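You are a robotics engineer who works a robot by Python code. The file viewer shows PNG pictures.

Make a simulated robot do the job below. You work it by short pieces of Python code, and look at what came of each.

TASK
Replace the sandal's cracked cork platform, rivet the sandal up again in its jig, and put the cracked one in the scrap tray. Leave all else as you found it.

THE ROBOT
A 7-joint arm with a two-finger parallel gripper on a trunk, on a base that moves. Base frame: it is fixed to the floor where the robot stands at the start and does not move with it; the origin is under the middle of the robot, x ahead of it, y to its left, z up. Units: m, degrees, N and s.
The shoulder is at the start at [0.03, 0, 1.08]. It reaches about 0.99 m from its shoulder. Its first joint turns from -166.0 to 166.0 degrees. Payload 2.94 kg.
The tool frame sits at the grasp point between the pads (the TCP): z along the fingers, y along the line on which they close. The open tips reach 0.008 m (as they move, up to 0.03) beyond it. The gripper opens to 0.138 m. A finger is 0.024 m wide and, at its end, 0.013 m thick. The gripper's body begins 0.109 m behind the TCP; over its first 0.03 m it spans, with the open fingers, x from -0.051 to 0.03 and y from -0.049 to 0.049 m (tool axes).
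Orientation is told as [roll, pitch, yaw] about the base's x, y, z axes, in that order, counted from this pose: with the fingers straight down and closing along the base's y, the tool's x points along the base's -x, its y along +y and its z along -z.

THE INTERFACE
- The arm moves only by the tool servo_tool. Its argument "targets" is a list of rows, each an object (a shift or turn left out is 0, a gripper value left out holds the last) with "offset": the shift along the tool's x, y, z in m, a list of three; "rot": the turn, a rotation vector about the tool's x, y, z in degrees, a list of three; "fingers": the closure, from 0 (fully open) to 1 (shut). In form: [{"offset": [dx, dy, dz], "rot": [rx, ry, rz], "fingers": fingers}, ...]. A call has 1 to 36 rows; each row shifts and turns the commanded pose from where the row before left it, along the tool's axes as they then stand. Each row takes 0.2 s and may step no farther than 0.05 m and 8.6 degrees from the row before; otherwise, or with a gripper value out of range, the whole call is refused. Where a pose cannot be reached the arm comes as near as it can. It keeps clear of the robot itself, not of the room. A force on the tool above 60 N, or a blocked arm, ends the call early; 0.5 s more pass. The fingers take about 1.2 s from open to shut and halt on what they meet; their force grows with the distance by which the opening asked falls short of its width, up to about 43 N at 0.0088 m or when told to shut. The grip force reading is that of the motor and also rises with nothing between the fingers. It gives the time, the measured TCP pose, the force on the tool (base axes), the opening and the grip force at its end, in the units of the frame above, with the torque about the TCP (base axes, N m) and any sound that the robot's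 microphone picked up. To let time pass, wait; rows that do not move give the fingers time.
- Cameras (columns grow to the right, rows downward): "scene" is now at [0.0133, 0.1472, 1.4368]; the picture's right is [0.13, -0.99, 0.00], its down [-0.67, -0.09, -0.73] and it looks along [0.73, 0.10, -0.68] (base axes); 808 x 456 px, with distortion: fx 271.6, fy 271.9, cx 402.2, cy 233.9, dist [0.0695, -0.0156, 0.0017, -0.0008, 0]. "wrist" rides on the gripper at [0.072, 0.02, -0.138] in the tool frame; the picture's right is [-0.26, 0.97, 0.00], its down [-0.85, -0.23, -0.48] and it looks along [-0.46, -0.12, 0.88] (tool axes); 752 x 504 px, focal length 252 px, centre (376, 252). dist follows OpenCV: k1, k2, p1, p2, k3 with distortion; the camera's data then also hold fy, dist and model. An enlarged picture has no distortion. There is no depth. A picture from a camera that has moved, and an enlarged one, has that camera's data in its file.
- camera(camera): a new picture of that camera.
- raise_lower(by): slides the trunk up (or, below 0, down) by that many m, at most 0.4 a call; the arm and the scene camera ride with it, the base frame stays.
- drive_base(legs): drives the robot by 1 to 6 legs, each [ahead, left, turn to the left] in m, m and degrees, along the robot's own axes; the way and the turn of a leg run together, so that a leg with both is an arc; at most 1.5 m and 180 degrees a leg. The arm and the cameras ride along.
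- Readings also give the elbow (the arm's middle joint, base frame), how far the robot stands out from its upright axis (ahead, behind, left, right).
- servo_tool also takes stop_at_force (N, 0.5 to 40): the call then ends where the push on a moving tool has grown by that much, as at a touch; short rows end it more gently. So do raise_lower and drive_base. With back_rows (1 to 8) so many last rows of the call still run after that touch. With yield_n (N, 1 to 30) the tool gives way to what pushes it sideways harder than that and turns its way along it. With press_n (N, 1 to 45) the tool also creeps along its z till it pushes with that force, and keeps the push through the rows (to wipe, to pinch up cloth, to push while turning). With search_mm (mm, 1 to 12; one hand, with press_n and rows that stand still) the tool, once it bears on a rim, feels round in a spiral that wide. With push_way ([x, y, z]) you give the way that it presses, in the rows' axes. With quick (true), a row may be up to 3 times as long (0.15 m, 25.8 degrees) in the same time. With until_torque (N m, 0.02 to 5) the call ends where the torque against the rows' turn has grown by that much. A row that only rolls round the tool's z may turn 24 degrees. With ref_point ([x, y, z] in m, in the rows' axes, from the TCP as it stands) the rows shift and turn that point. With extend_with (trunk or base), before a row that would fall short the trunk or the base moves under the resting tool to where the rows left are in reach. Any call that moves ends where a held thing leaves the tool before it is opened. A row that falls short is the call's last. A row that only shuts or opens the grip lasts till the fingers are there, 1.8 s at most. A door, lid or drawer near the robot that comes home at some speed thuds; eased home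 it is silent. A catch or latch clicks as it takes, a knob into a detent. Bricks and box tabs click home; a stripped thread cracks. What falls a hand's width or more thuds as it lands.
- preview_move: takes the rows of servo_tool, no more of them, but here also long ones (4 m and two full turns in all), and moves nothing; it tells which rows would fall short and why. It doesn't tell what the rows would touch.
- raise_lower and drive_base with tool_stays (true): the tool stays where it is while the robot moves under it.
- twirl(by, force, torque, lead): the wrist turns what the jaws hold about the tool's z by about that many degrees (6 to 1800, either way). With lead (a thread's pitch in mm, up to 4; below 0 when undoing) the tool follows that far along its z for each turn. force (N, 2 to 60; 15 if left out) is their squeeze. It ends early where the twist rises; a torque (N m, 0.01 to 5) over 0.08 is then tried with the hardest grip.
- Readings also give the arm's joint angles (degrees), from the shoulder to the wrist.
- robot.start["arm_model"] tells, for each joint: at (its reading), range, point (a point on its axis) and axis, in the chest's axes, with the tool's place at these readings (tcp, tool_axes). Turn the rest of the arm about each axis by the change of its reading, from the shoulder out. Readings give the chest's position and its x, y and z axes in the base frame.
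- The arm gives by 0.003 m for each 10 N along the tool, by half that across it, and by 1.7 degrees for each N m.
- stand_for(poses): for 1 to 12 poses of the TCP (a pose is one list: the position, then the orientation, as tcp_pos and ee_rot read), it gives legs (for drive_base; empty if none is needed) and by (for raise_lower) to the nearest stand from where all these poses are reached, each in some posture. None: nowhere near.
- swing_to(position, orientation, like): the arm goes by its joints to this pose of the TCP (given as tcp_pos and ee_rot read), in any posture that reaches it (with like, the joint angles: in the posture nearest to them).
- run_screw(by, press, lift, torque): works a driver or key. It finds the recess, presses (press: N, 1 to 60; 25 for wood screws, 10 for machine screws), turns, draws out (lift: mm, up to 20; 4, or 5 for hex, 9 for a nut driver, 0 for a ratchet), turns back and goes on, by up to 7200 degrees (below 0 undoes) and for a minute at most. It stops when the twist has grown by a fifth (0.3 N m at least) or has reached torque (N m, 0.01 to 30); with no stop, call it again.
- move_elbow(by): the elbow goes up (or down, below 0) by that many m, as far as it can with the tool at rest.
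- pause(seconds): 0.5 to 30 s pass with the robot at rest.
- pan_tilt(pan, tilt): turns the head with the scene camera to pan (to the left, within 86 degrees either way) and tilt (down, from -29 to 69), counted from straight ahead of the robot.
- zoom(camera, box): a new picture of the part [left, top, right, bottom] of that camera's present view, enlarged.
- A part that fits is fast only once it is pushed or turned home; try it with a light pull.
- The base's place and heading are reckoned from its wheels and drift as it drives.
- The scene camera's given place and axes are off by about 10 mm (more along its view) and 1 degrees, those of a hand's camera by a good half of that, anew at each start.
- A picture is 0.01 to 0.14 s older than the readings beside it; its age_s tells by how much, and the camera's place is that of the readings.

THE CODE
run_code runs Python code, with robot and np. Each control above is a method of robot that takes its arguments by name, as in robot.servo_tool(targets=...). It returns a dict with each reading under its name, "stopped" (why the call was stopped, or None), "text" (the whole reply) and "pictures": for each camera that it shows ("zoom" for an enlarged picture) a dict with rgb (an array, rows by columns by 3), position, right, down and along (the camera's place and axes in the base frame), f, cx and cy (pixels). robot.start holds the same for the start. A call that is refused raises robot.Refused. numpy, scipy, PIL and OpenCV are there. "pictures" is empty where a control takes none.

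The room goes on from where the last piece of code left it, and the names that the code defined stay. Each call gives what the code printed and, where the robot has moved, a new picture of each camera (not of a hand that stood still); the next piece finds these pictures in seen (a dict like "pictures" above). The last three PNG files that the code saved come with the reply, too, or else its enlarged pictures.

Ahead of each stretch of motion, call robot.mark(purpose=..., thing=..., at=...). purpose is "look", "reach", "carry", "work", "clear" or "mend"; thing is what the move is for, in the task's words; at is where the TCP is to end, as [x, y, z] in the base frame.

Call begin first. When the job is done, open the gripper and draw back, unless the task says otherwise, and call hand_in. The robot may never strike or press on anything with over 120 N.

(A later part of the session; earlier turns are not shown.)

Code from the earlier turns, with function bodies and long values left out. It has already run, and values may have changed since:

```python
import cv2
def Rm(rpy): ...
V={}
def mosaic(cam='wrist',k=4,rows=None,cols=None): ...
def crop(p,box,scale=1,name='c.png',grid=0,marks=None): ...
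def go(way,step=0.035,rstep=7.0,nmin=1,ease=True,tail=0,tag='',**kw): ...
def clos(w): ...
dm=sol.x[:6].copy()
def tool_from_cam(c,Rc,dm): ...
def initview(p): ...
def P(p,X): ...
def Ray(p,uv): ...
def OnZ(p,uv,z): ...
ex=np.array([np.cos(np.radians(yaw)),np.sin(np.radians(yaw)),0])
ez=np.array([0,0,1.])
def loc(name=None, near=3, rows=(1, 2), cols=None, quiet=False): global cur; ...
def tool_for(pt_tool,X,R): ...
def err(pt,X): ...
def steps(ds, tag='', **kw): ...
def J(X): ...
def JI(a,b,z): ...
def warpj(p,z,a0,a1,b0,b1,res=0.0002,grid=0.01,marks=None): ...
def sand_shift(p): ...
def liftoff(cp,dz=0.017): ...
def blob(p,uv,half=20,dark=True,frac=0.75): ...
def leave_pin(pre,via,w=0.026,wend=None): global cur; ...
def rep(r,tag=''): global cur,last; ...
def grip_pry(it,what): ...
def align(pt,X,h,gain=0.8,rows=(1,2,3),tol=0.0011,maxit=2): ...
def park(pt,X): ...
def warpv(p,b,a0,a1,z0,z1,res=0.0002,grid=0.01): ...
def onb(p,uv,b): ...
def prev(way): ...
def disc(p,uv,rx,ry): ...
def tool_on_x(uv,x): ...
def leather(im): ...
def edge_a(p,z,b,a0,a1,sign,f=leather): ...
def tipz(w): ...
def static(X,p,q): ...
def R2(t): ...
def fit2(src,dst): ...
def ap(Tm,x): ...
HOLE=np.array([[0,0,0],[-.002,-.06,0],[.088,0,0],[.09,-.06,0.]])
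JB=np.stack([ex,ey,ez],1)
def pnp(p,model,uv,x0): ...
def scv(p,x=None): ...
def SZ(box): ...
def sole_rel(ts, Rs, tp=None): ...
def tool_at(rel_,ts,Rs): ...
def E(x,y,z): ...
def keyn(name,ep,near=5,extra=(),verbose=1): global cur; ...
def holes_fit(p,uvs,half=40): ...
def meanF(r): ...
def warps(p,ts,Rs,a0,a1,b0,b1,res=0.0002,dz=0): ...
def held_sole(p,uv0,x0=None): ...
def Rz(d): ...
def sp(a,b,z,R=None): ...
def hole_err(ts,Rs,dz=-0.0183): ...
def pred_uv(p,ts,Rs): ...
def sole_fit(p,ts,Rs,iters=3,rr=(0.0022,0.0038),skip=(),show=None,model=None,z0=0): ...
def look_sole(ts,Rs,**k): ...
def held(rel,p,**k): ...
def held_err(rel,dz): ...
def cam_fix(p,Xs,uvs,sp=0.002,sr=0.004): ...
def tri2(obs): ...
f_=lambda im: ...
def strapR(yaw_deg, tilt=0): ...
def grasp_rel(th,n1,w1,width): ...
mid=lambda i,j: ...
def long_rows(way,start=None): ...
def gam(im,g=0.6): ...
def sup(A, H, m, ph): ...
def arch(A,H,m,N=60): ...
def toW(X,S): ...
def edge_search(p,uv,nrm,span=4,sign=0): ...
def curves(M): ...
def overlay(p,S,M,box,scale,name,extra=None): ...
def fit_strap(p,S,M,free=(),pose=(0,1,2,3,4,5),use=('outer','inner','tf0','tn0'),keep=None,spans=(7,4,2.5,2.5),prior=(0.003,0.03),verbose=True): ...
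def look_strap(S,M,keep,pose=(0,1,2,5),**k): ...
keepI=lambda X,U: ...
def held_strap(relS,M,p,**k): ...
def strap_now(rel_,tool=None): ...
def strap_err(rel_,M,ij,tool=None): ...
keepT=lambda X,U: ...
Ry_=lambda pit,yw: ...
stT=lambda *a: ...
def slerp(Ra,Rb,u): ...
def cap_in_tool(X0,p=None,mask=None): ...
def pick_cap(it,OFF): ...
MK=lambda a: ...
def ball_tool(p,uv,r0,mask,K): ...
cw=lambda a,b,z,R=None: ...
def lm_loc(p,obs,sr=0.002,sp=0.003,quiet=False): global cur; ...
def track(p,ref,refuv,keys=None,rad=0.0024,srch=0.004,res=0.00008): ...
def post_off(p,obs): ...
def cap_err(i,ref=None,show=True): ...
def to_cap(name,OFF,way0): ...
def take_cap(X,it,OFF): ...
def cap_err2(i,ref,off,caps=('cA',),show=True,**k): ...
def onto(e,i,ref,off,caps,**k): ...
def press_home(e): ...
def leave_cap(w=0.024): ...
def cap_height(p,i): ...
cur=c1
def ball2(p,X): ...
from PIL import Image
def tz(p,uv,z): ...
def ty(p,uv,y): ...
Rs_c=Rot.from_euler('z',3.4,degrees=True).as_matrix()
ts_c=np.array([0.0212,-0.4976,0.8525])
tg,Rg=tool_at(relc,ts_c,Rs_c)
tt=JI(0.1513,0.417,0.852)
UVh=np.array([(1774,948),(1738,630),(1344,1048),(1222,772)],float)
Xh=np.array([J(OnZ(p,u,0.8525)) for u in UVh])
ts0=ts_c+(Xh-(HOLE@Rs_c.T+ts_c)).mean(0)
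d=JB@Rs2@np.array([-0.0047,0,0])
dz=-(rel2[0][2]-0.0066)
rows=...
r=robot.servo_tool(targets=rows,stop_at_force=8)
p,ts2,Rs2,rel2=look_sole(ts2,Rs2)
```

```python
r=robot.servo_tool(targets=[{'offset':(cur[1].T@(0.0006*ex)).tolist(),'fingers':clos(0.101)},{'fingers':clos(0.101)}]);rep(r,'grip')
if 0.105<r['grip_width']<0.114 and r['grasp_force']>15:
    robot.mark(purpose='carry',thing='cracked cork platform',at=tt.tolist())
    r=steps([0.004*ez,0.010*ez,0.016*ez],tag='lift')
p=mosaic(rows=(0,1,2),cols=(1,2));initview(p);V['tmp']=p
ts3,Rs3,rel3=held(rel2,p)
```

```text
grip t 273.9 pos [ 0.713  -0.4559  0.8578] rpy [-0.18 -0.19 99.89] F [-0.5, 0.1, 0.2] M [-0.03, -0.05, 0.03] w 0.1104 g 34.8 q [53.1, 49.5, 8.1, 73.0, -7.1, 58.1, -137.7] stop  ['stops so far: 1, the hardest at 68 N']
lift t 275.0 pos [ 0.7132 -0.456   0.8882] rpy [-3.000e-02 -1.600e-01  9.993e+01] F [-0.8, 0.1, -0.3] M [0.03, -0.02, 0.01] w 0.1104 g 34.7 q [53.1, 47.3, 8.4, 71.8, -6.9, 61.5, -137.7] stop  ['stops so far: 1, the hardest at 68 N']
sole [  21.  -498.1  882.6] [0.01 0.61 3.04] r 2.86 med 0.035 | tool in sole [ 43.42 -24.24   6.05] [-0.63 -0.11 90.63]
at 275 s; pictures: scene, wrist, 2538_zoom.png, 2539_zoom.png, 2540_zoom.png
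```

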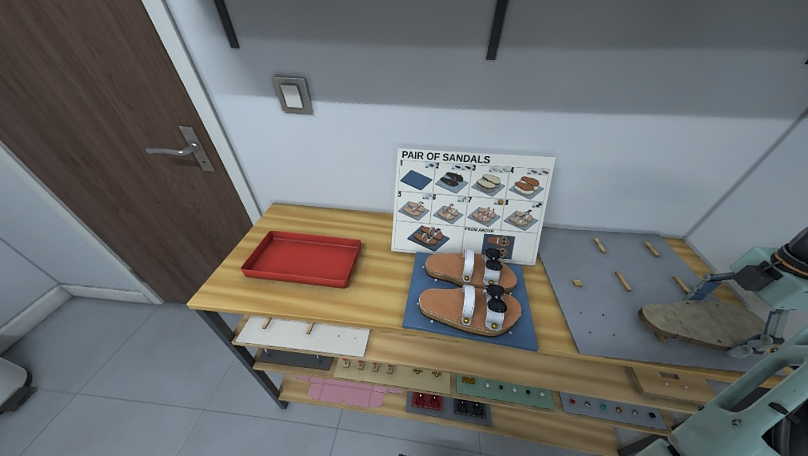

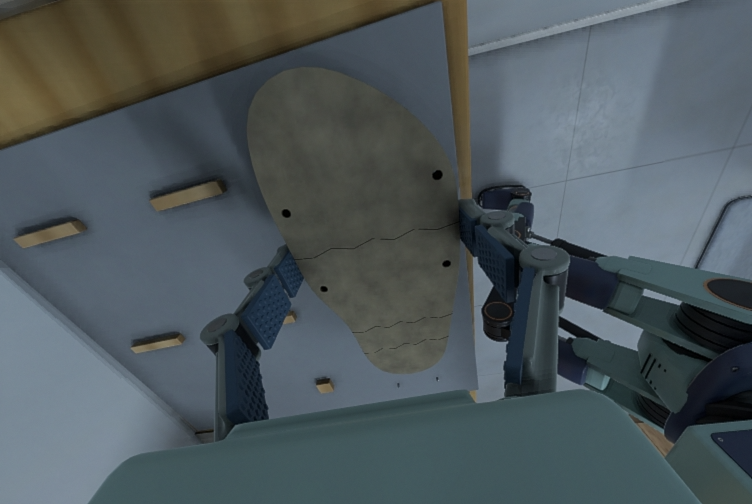

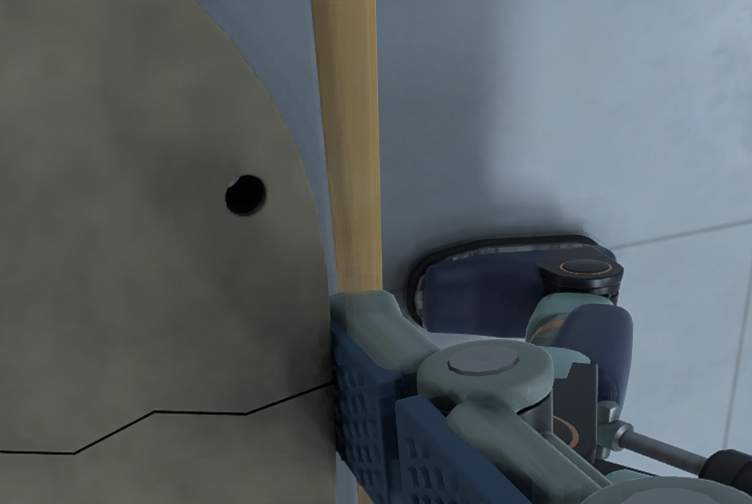

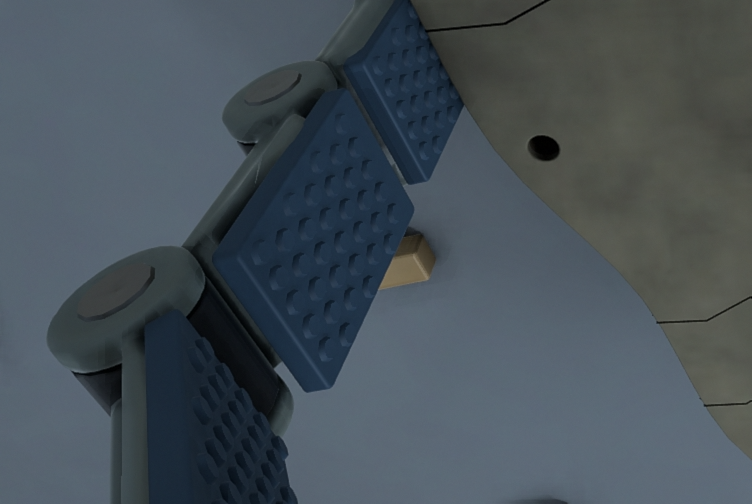

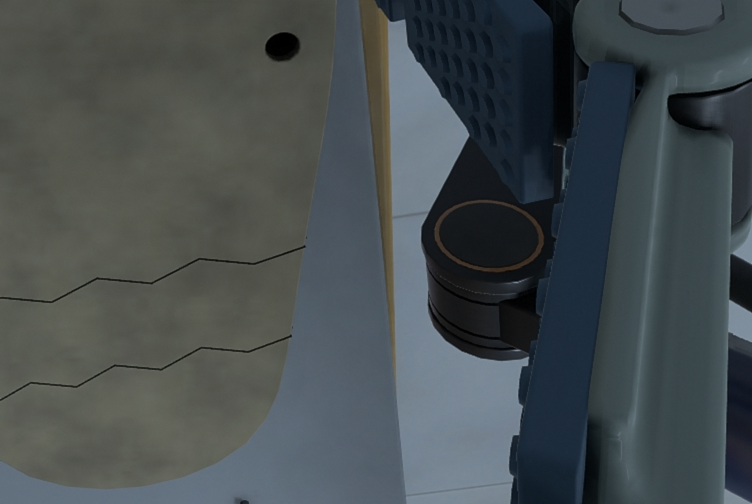

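```python
Rt=Rm([0,0,96.6]);tt=JI(0.1513,0.419,0.852)
r=go([(JI(0.066,-0.47,0.93),Rm([0,0,99.3]),None),(JI(0.068,-0.33,0.972),Rm([0,0,98.5]),None),(JI(0.08,0.0,0.978),Rm([0,0,97.5]),None),(JI(0.10,0.2,0.968),Rt,None),(JI(0.141,0.37,0.93),Rt,None),(JI(0.150,0.414,0.908),Rt,None),(tt+0.040*ez,Rt,None)],step=0.036,tag='carry')
p=mosaic(rows=None);initview(p);V['tmp']=p
ts3,Rs3,rel3=held(rel3,p)
Image.fromarray(cv2.resize(p['rgb'],None,fx=0.5,fy=0.5,interpolation=cv2.INTER_AREA)).save('a.png')
Image.fromarray(warpj(p,0.8538,0.04,0.26,0.27,0.61,res=0.00025)).save('b.png')
st=SZ([230,180,382,307]);crop(st,[0,0,st['rgb'].shape[1],st['rgb'].shape[0]],2,'c.png',50)
print(np.round(J(p['tool'][0])*1000,1))
```

```text
carry t 281.2 pos [0.6966 0.4908 0.8913] rpy [-0.19  0.19 96.89] F [0.3, 0.2, -1.5] M [0.01, 0.02, 0.0] w 0.1104 g 34.6 q [-38.5, 67.3, 22.2, 34.4, -20.9, 80.7, -39.7] stop  ['stops so far: 1, the hardest at 68 N']
sole [109.8 446.3 885.5] [-0.36  0.51 -0.04] r 2.86 med 0.032 | tool in sole [ 43.42 -24.23   6.05] [-0.66 -0.16 90.63]
Traceback (most recent call last):
  File "code211", line 8, in <module>
    print(np.round(J(p['tool'][0])*1000,1))
                     ~^^^^^^^^
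KeyError: 'tool'
at 281 s; pictures: scene, wrist, a.png, b.png, c.png
```

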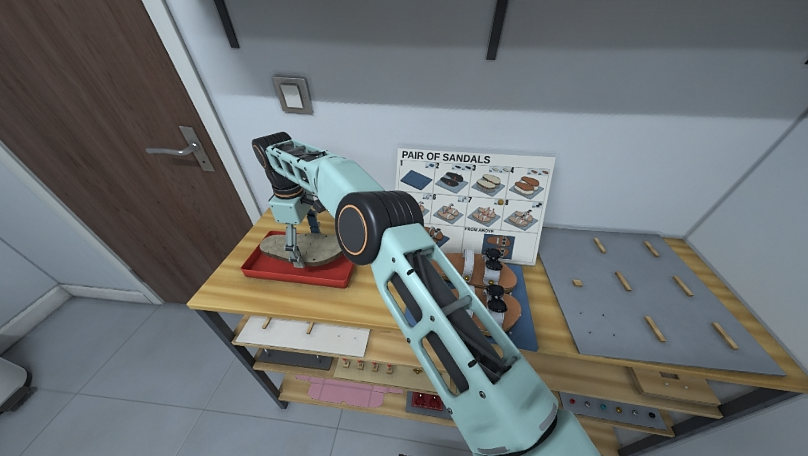

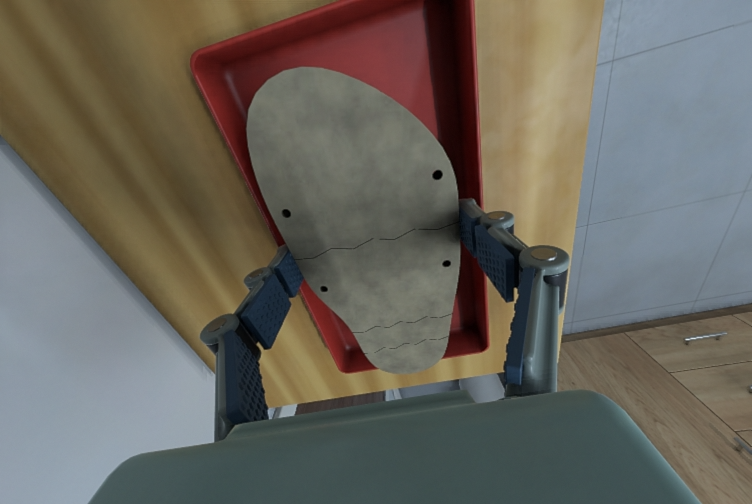

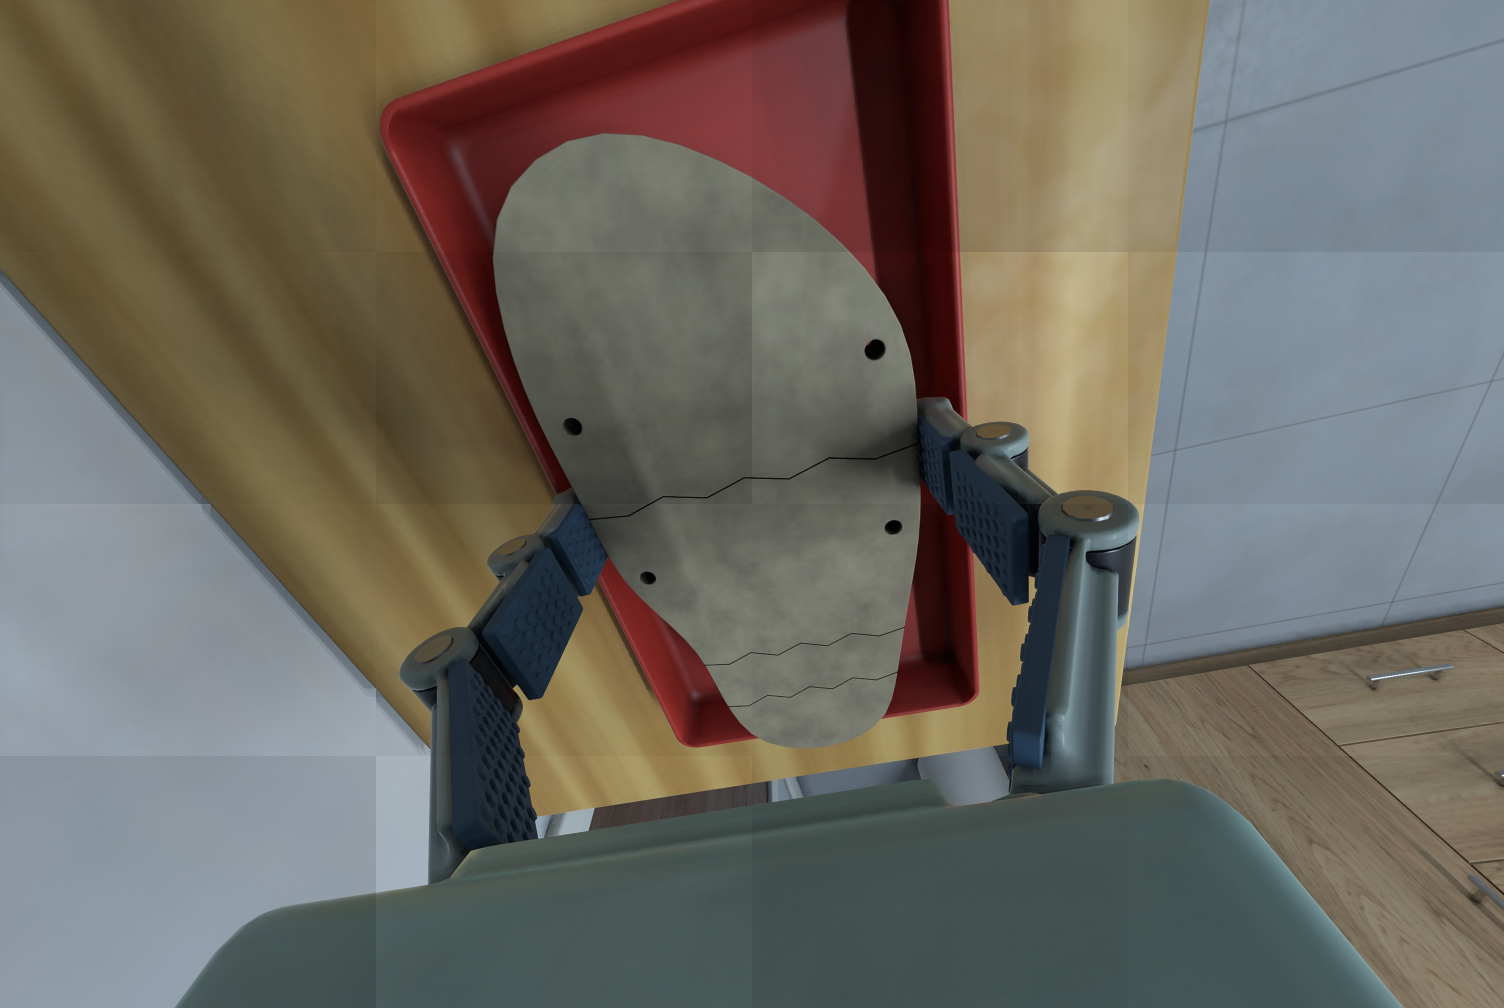

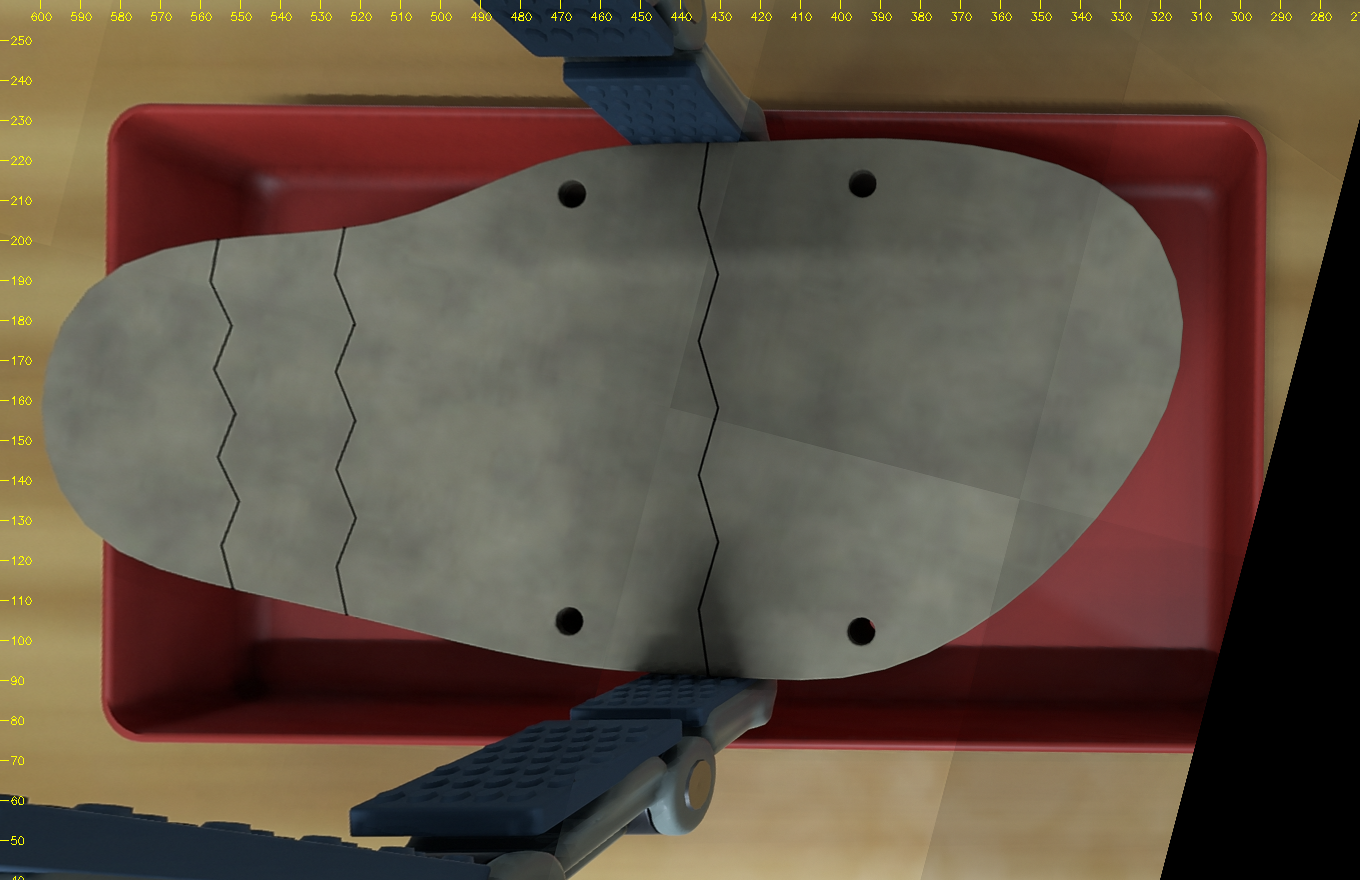

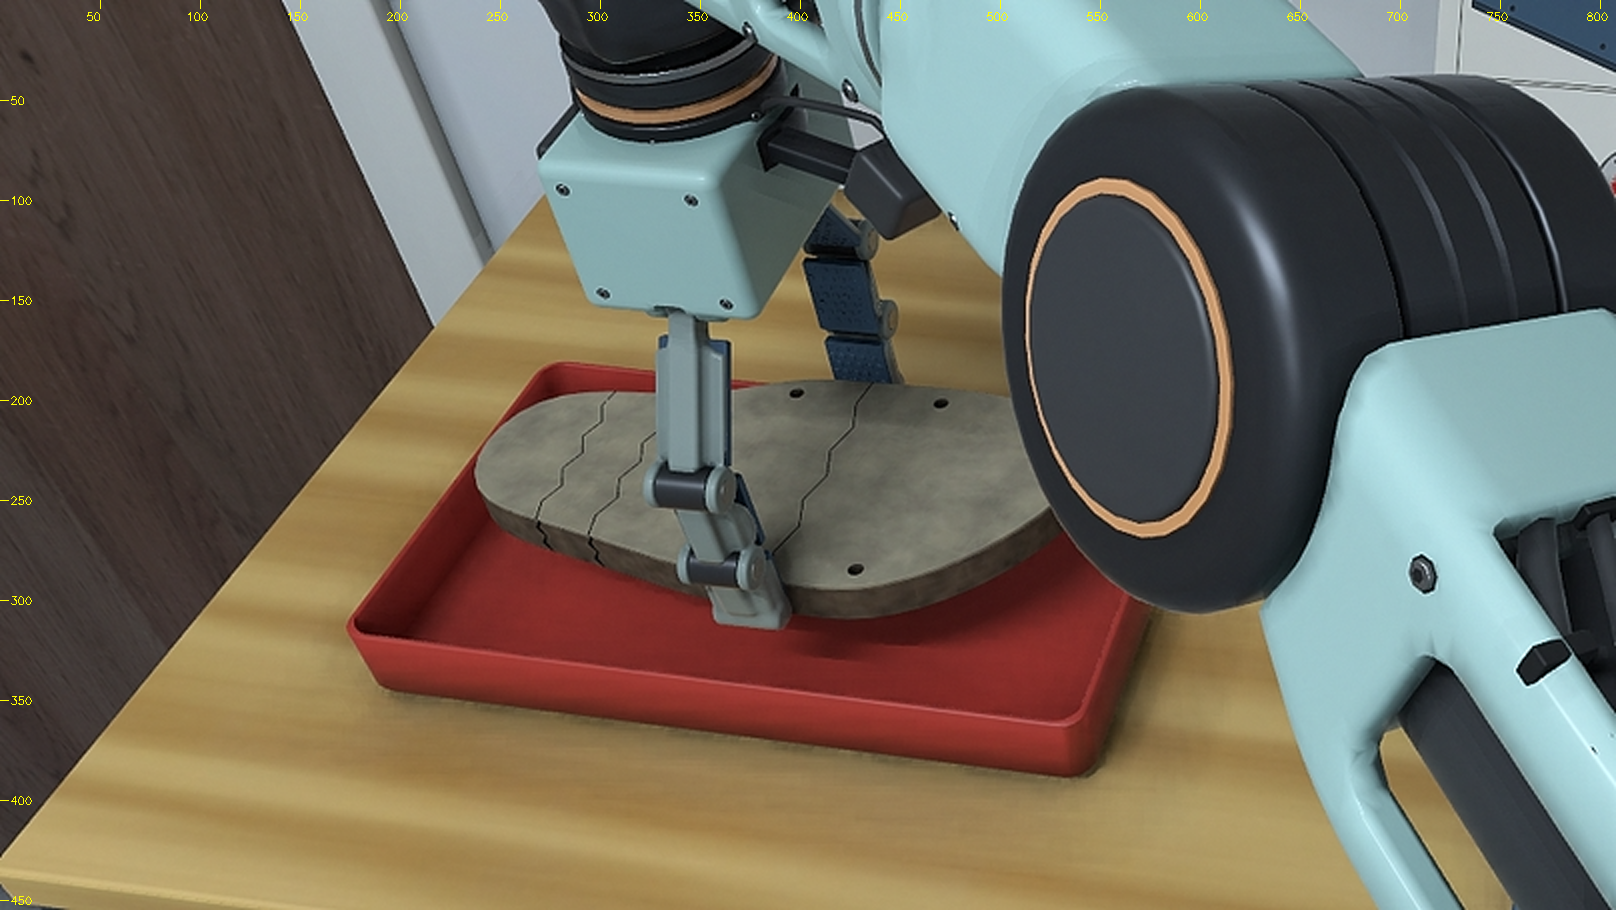

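```python
p['tool']=tool_from_cam(p['c'],p['Rc'],dm);print(np.round(J(p['tool'][0])*1000,1))
def tx(p,uv,x):
    t,R=p['tool'];o=(p['c']-t)@R;d=Ray(p,uv)@R;return o+d*(x-o[0])/d[0]
for uv in [(1988,862),(1024,1094),(2174,1016),(864,1298)]:
    print(uv,[np.round(tx(p,uv,x)*1000,1).tolist() for x in (0.012,0.014,0.016)])
crop(p,[1780,740,2300,1260],2,'a.png',50)
```

```text
[153.2 422.1 891.3]
(1988, 862) [[12.0, 69.3, -14.7], [14.0, 67.8, -18.6], [16.0, 66.2, -22.6]]
(1024, 1094) [[12.0, -69.9, -14.7], [14.0, -67.0, -18.7], [16.0, -64.0, -22.6]]
(2174, 1016) [[12.0, 70.0, -55.5], [14.0, 68.4, -58.2], [16.0, 66.8, -60.8]]
(864, 1298) [[12.0, -71.2, -55.3], [14.0, -68.3, -57.9], [16.0, -65.3, -60.6]]
at 281 s; pictures: a.png
```

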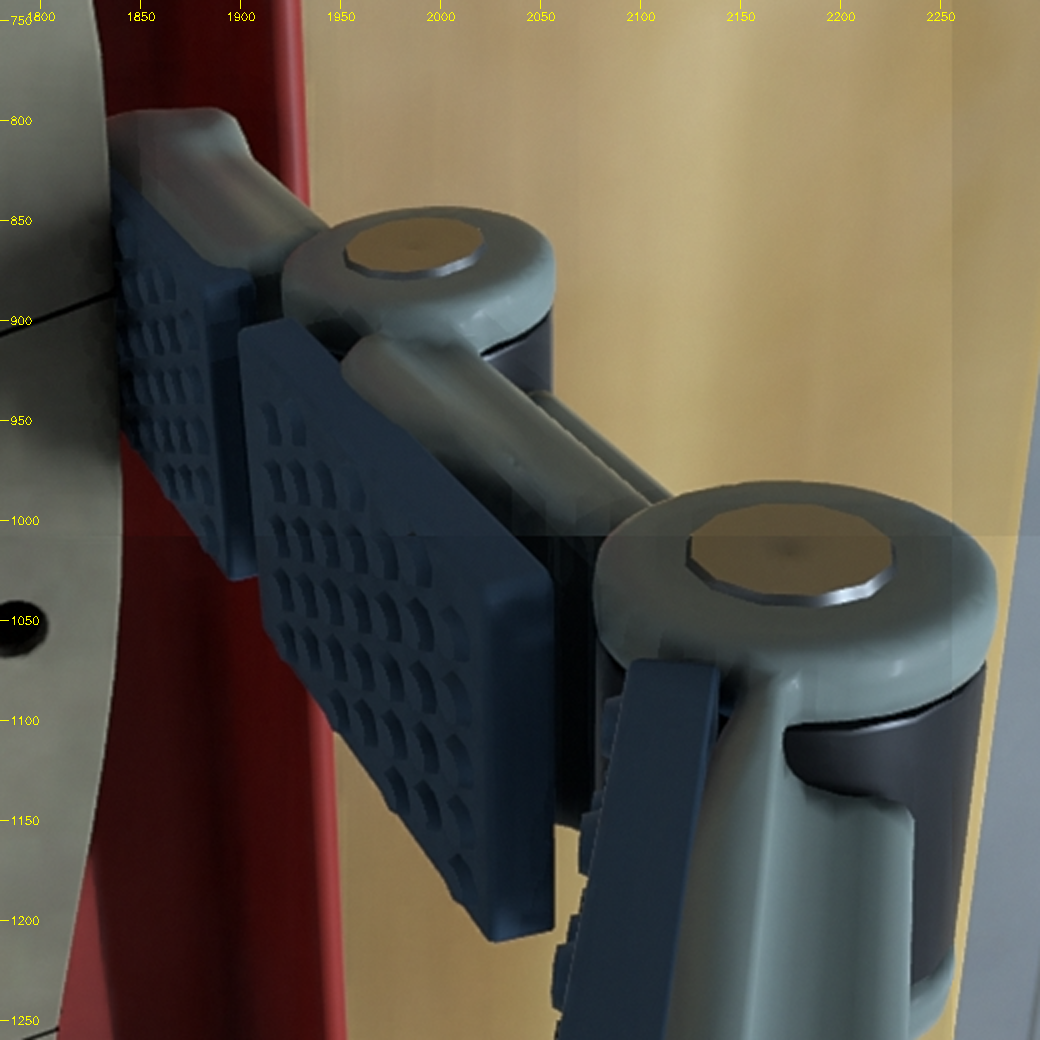

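```python
r=steps([-0.008*ez+0.0005*ex,-0.012*ez,-0.010*ez,-0.005*ez,-0.003*ez,-0.002*ez,-0.002*ez,-0.002*ez],tag='down',stop_at_force=4)
p=mosaic(rows=None);initview(p);V['tmp']=p
ts3,Rs3,rel3=held(rel3,p)
print(np.round(J(tool_from_cam(p['c'],p['Rc'],dm)[0])*1000,1))
Image.fromarray(warpj(p,0.8538,0.04,0.26,0.27,0.61,res=0.00025)).save('b.png')
st=SZ([230,180,382,307]);crop(st,[0,0,st['rgb'].shape[1],st['rgb'].shape[0]],2,'c.png',50)
```

```text
down t 283.8 pos [0.6975 0.4886 0.8471] rpy [-5.800e-01 -3.000e-02  9.679e+01] F [-1.7, -0.4, 2.3] M [0.08, -0.1, -0.02] w 0.1104 g 35.3 q [-37.7, 68.5, 21.6, 39.5, -21.2, 74.2, -38.7] stop  ['stops so far: 1, the hardest at 68 N']
sole [110.1 444.5 841. ] [-0.03  0.19 -0.11] r 2.86 med 0.034 | tool in sole [ 43.42 -24.2    6.03] [-6.800e-01 -4.000e-02  9.061e+01]
[153.5 420.2 846.9]
at 284 s; pictures: scene, wrist, b.png, c.png
```

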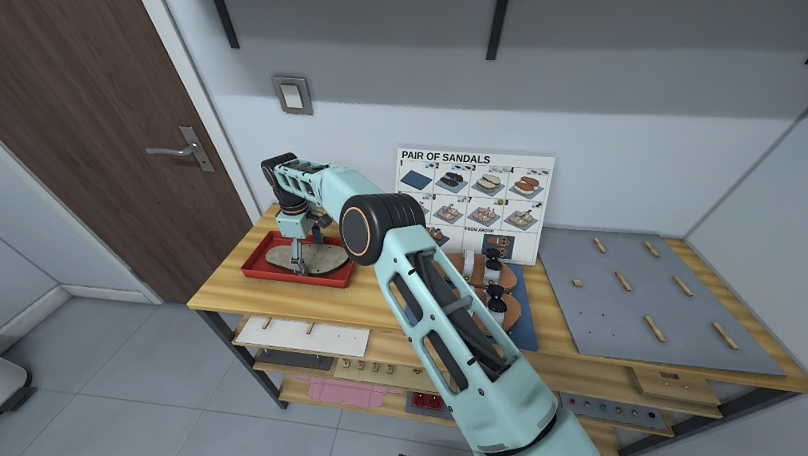

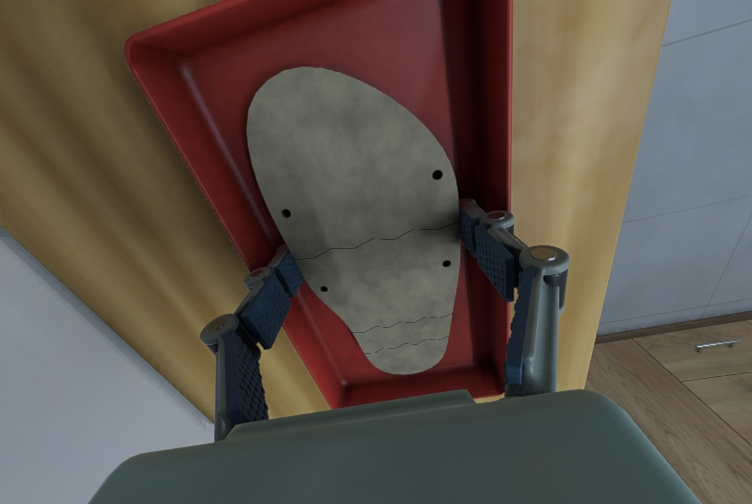

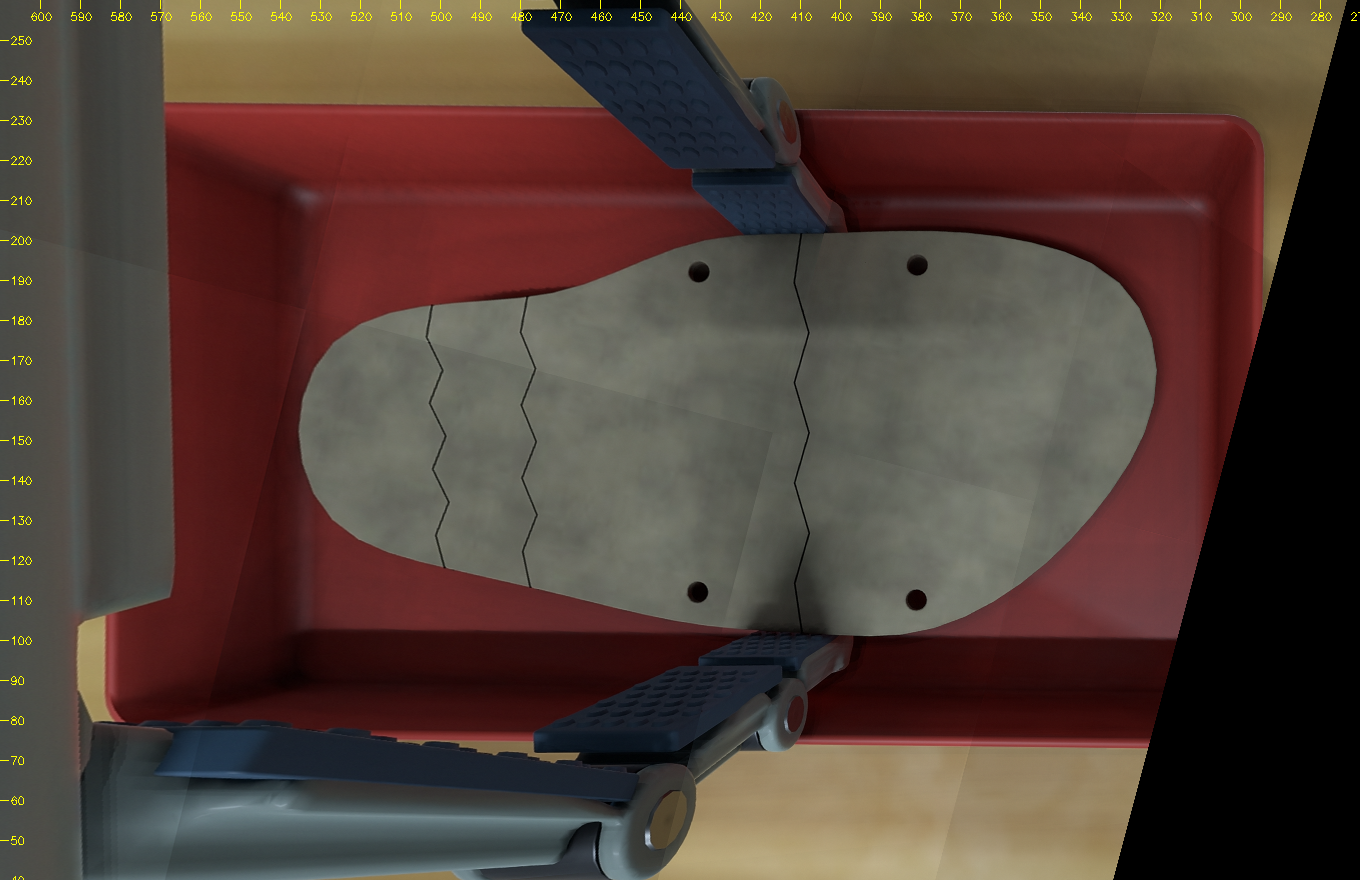

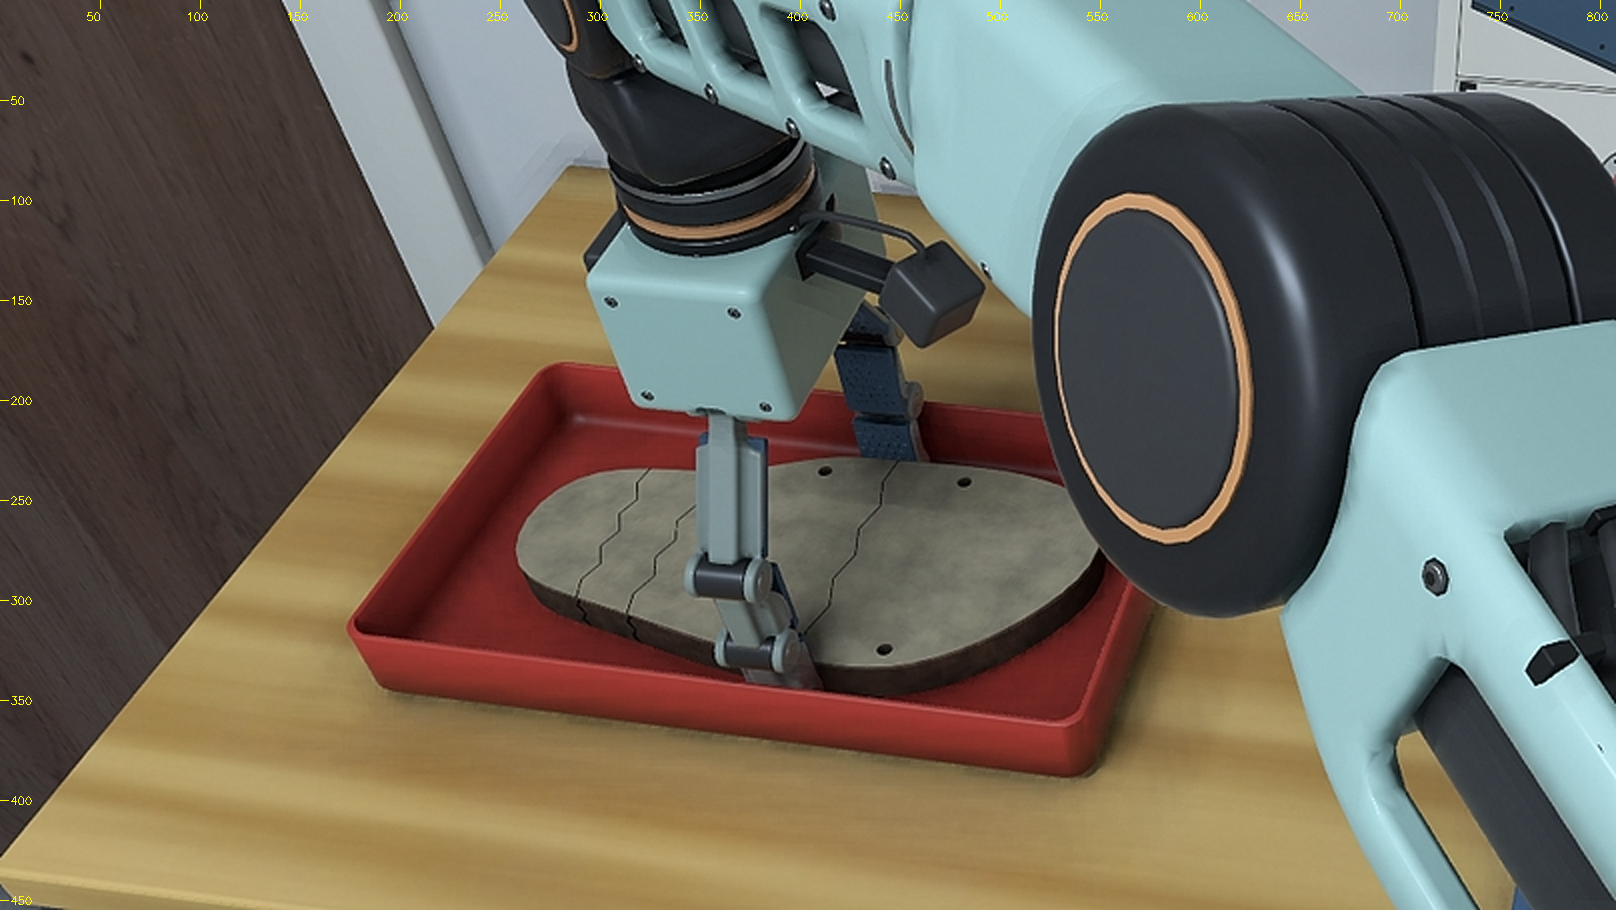

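```python
t0_=cur[0].copy()
robot.mark(purpose='clear',thing='cracked cork platform',at=JI(0.03,0.30,1.0).tolist())
r=robot.servo_tool(targets=[{'offset':[0,0,-0.0007],'fingers':clos(0.117)},{'fingers':clos(0.117)}]);rep(r,'open')
if r['grip_width']>0.1145:
    r=go([(t0_+0.045*ez,cur[1],None)],step=0.014,tag='up',stop_at_force=8) if False else steps([0.004*ez,0.012*ez,0.018*ez,0.018*ez],tag='up')
    p=mosaic(rows=None);initview(p);V['tmp']=p
    st=SZ([230,180,382,307]);crop(st,[0,0,st['rgb'].shape[1],st['rgb'].shape[0]],2,'c.png',50)
```

```text
open t 284.8 pos [0.6959 0.4887 0.846 ] rpy [-0.   -0.   96.35] F [0.1, -0.3, 0.1] M [0.01, -0.05, -0.03] w 0.1173 g 0.0 q [-37.8, 69.0, 21.7, 38.5, -20.9, 75.0, -38.6] stop  ['stops so far: 1, the hardest at 68 N']
up t 286.0 pos [0.6951 0.4872 0.9004] rpy [-8.00e-02 -4.00e-02  9.64e+01] F [-0.5, 0.7, -0.1] M [-0.02, -0.02, 0.01] w 0.1173 g 0.1 q [-38.1, 65.8, 22.0, 36.0, -20.2, 80.5, -39.2] stop  ['stops so far: 1, the hardest at 68 N']
at 286 s; pictures: scene, wrist, c.png
```

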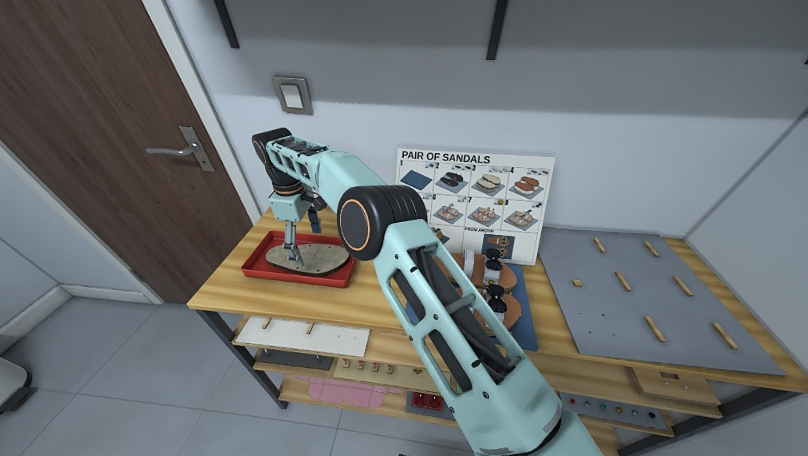

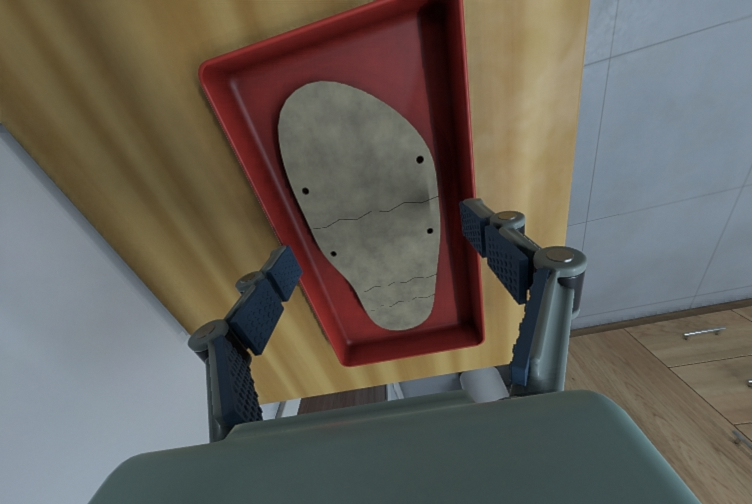

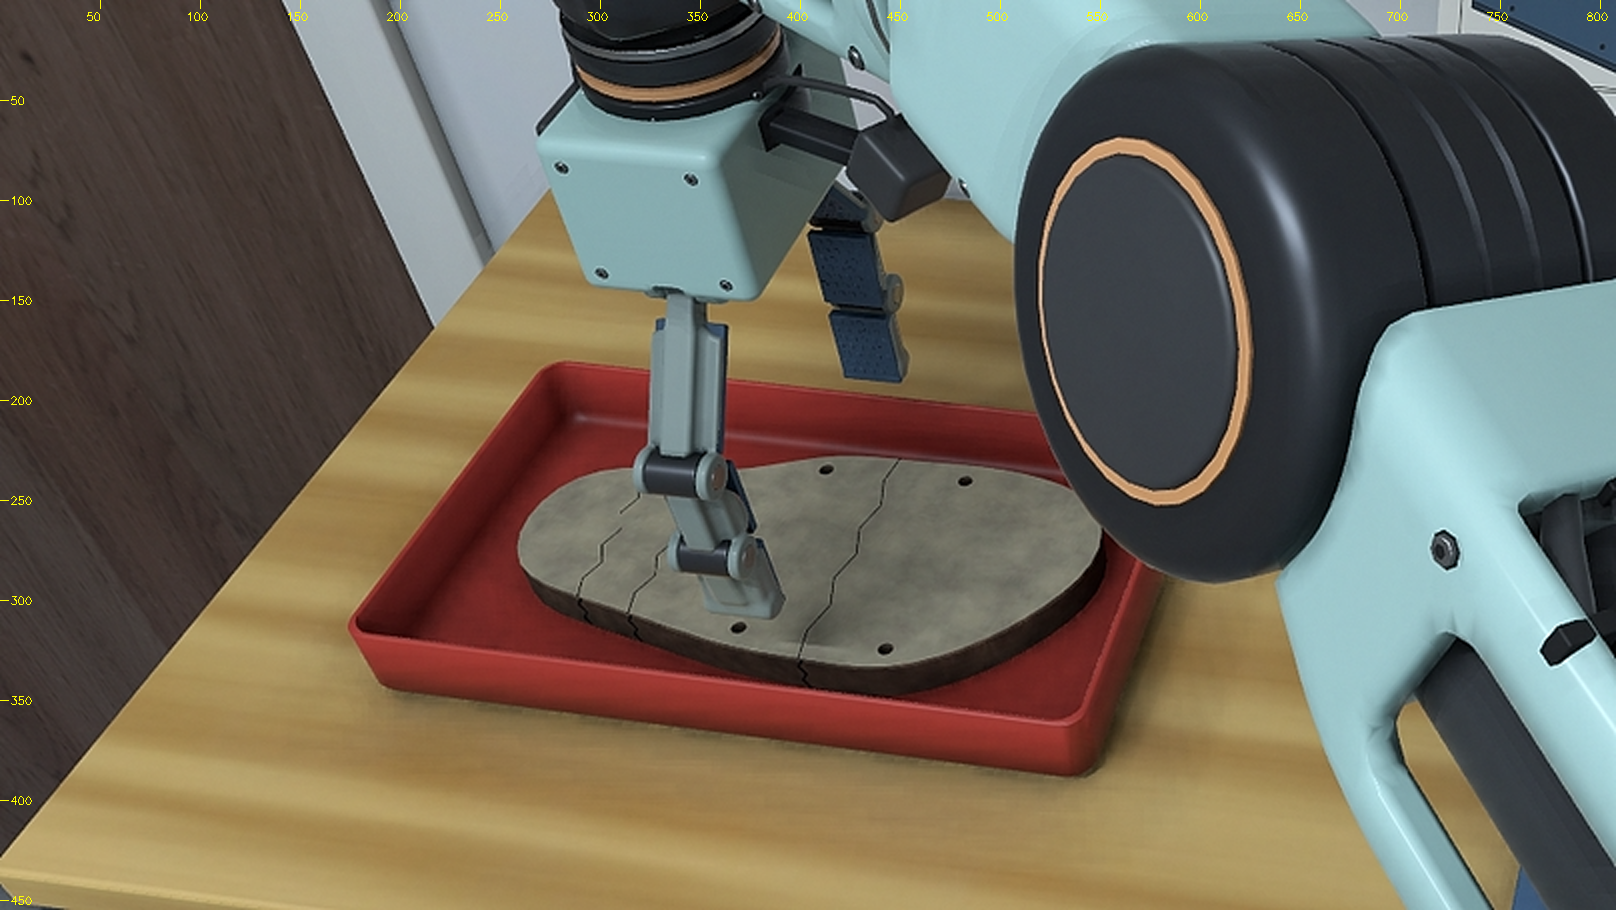

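```python
tf=JI(-0.07,-0.02,1.01)
robot.mark(purpose='clear',thing='scrap tray and sandal',at=tf.tolist())
way=[(JI(0.11,0.37,0.95),Rm([0,0,86]),0.0),(JI(0.0,0.2,1.0),Rm([0,0,52]),None),(tf,Rm([0,0,12]),None)]
prev(way)
r=go(way,step=0.04,rstep=7.5,tag='back')
p=mosaic(rows=None);initview(p);V['tmp']=p
Image.fromarray(cv2.resize(p['rgb'],None,fx=0.5,fy=0.5,interpolation=cv2.INTER_AREA)).save('a.png')
st=SZ([390,235,560,360]);crop(st,[0,0,st['rgb'].shape[1],st['rgb'].shape[0]],2,'c.png',0)
```

```text
every row is in reach
back t 289.7 pos [0.5253 0.0296 1.0082] rpy [-0.19  0.15 12.19] F [0.9, -0.1, 0.2] M [-0.03, 0.0, 0.0] w 0.1377 g 0.2 q [-14.6, -11.3, -4.2, 133.7, -1.1, 57.8, 5.0] stop  ['stops so far: 1, the hardest at 68 N']
at 290 s; pictures: scene, wrist, a.png, c.png
```

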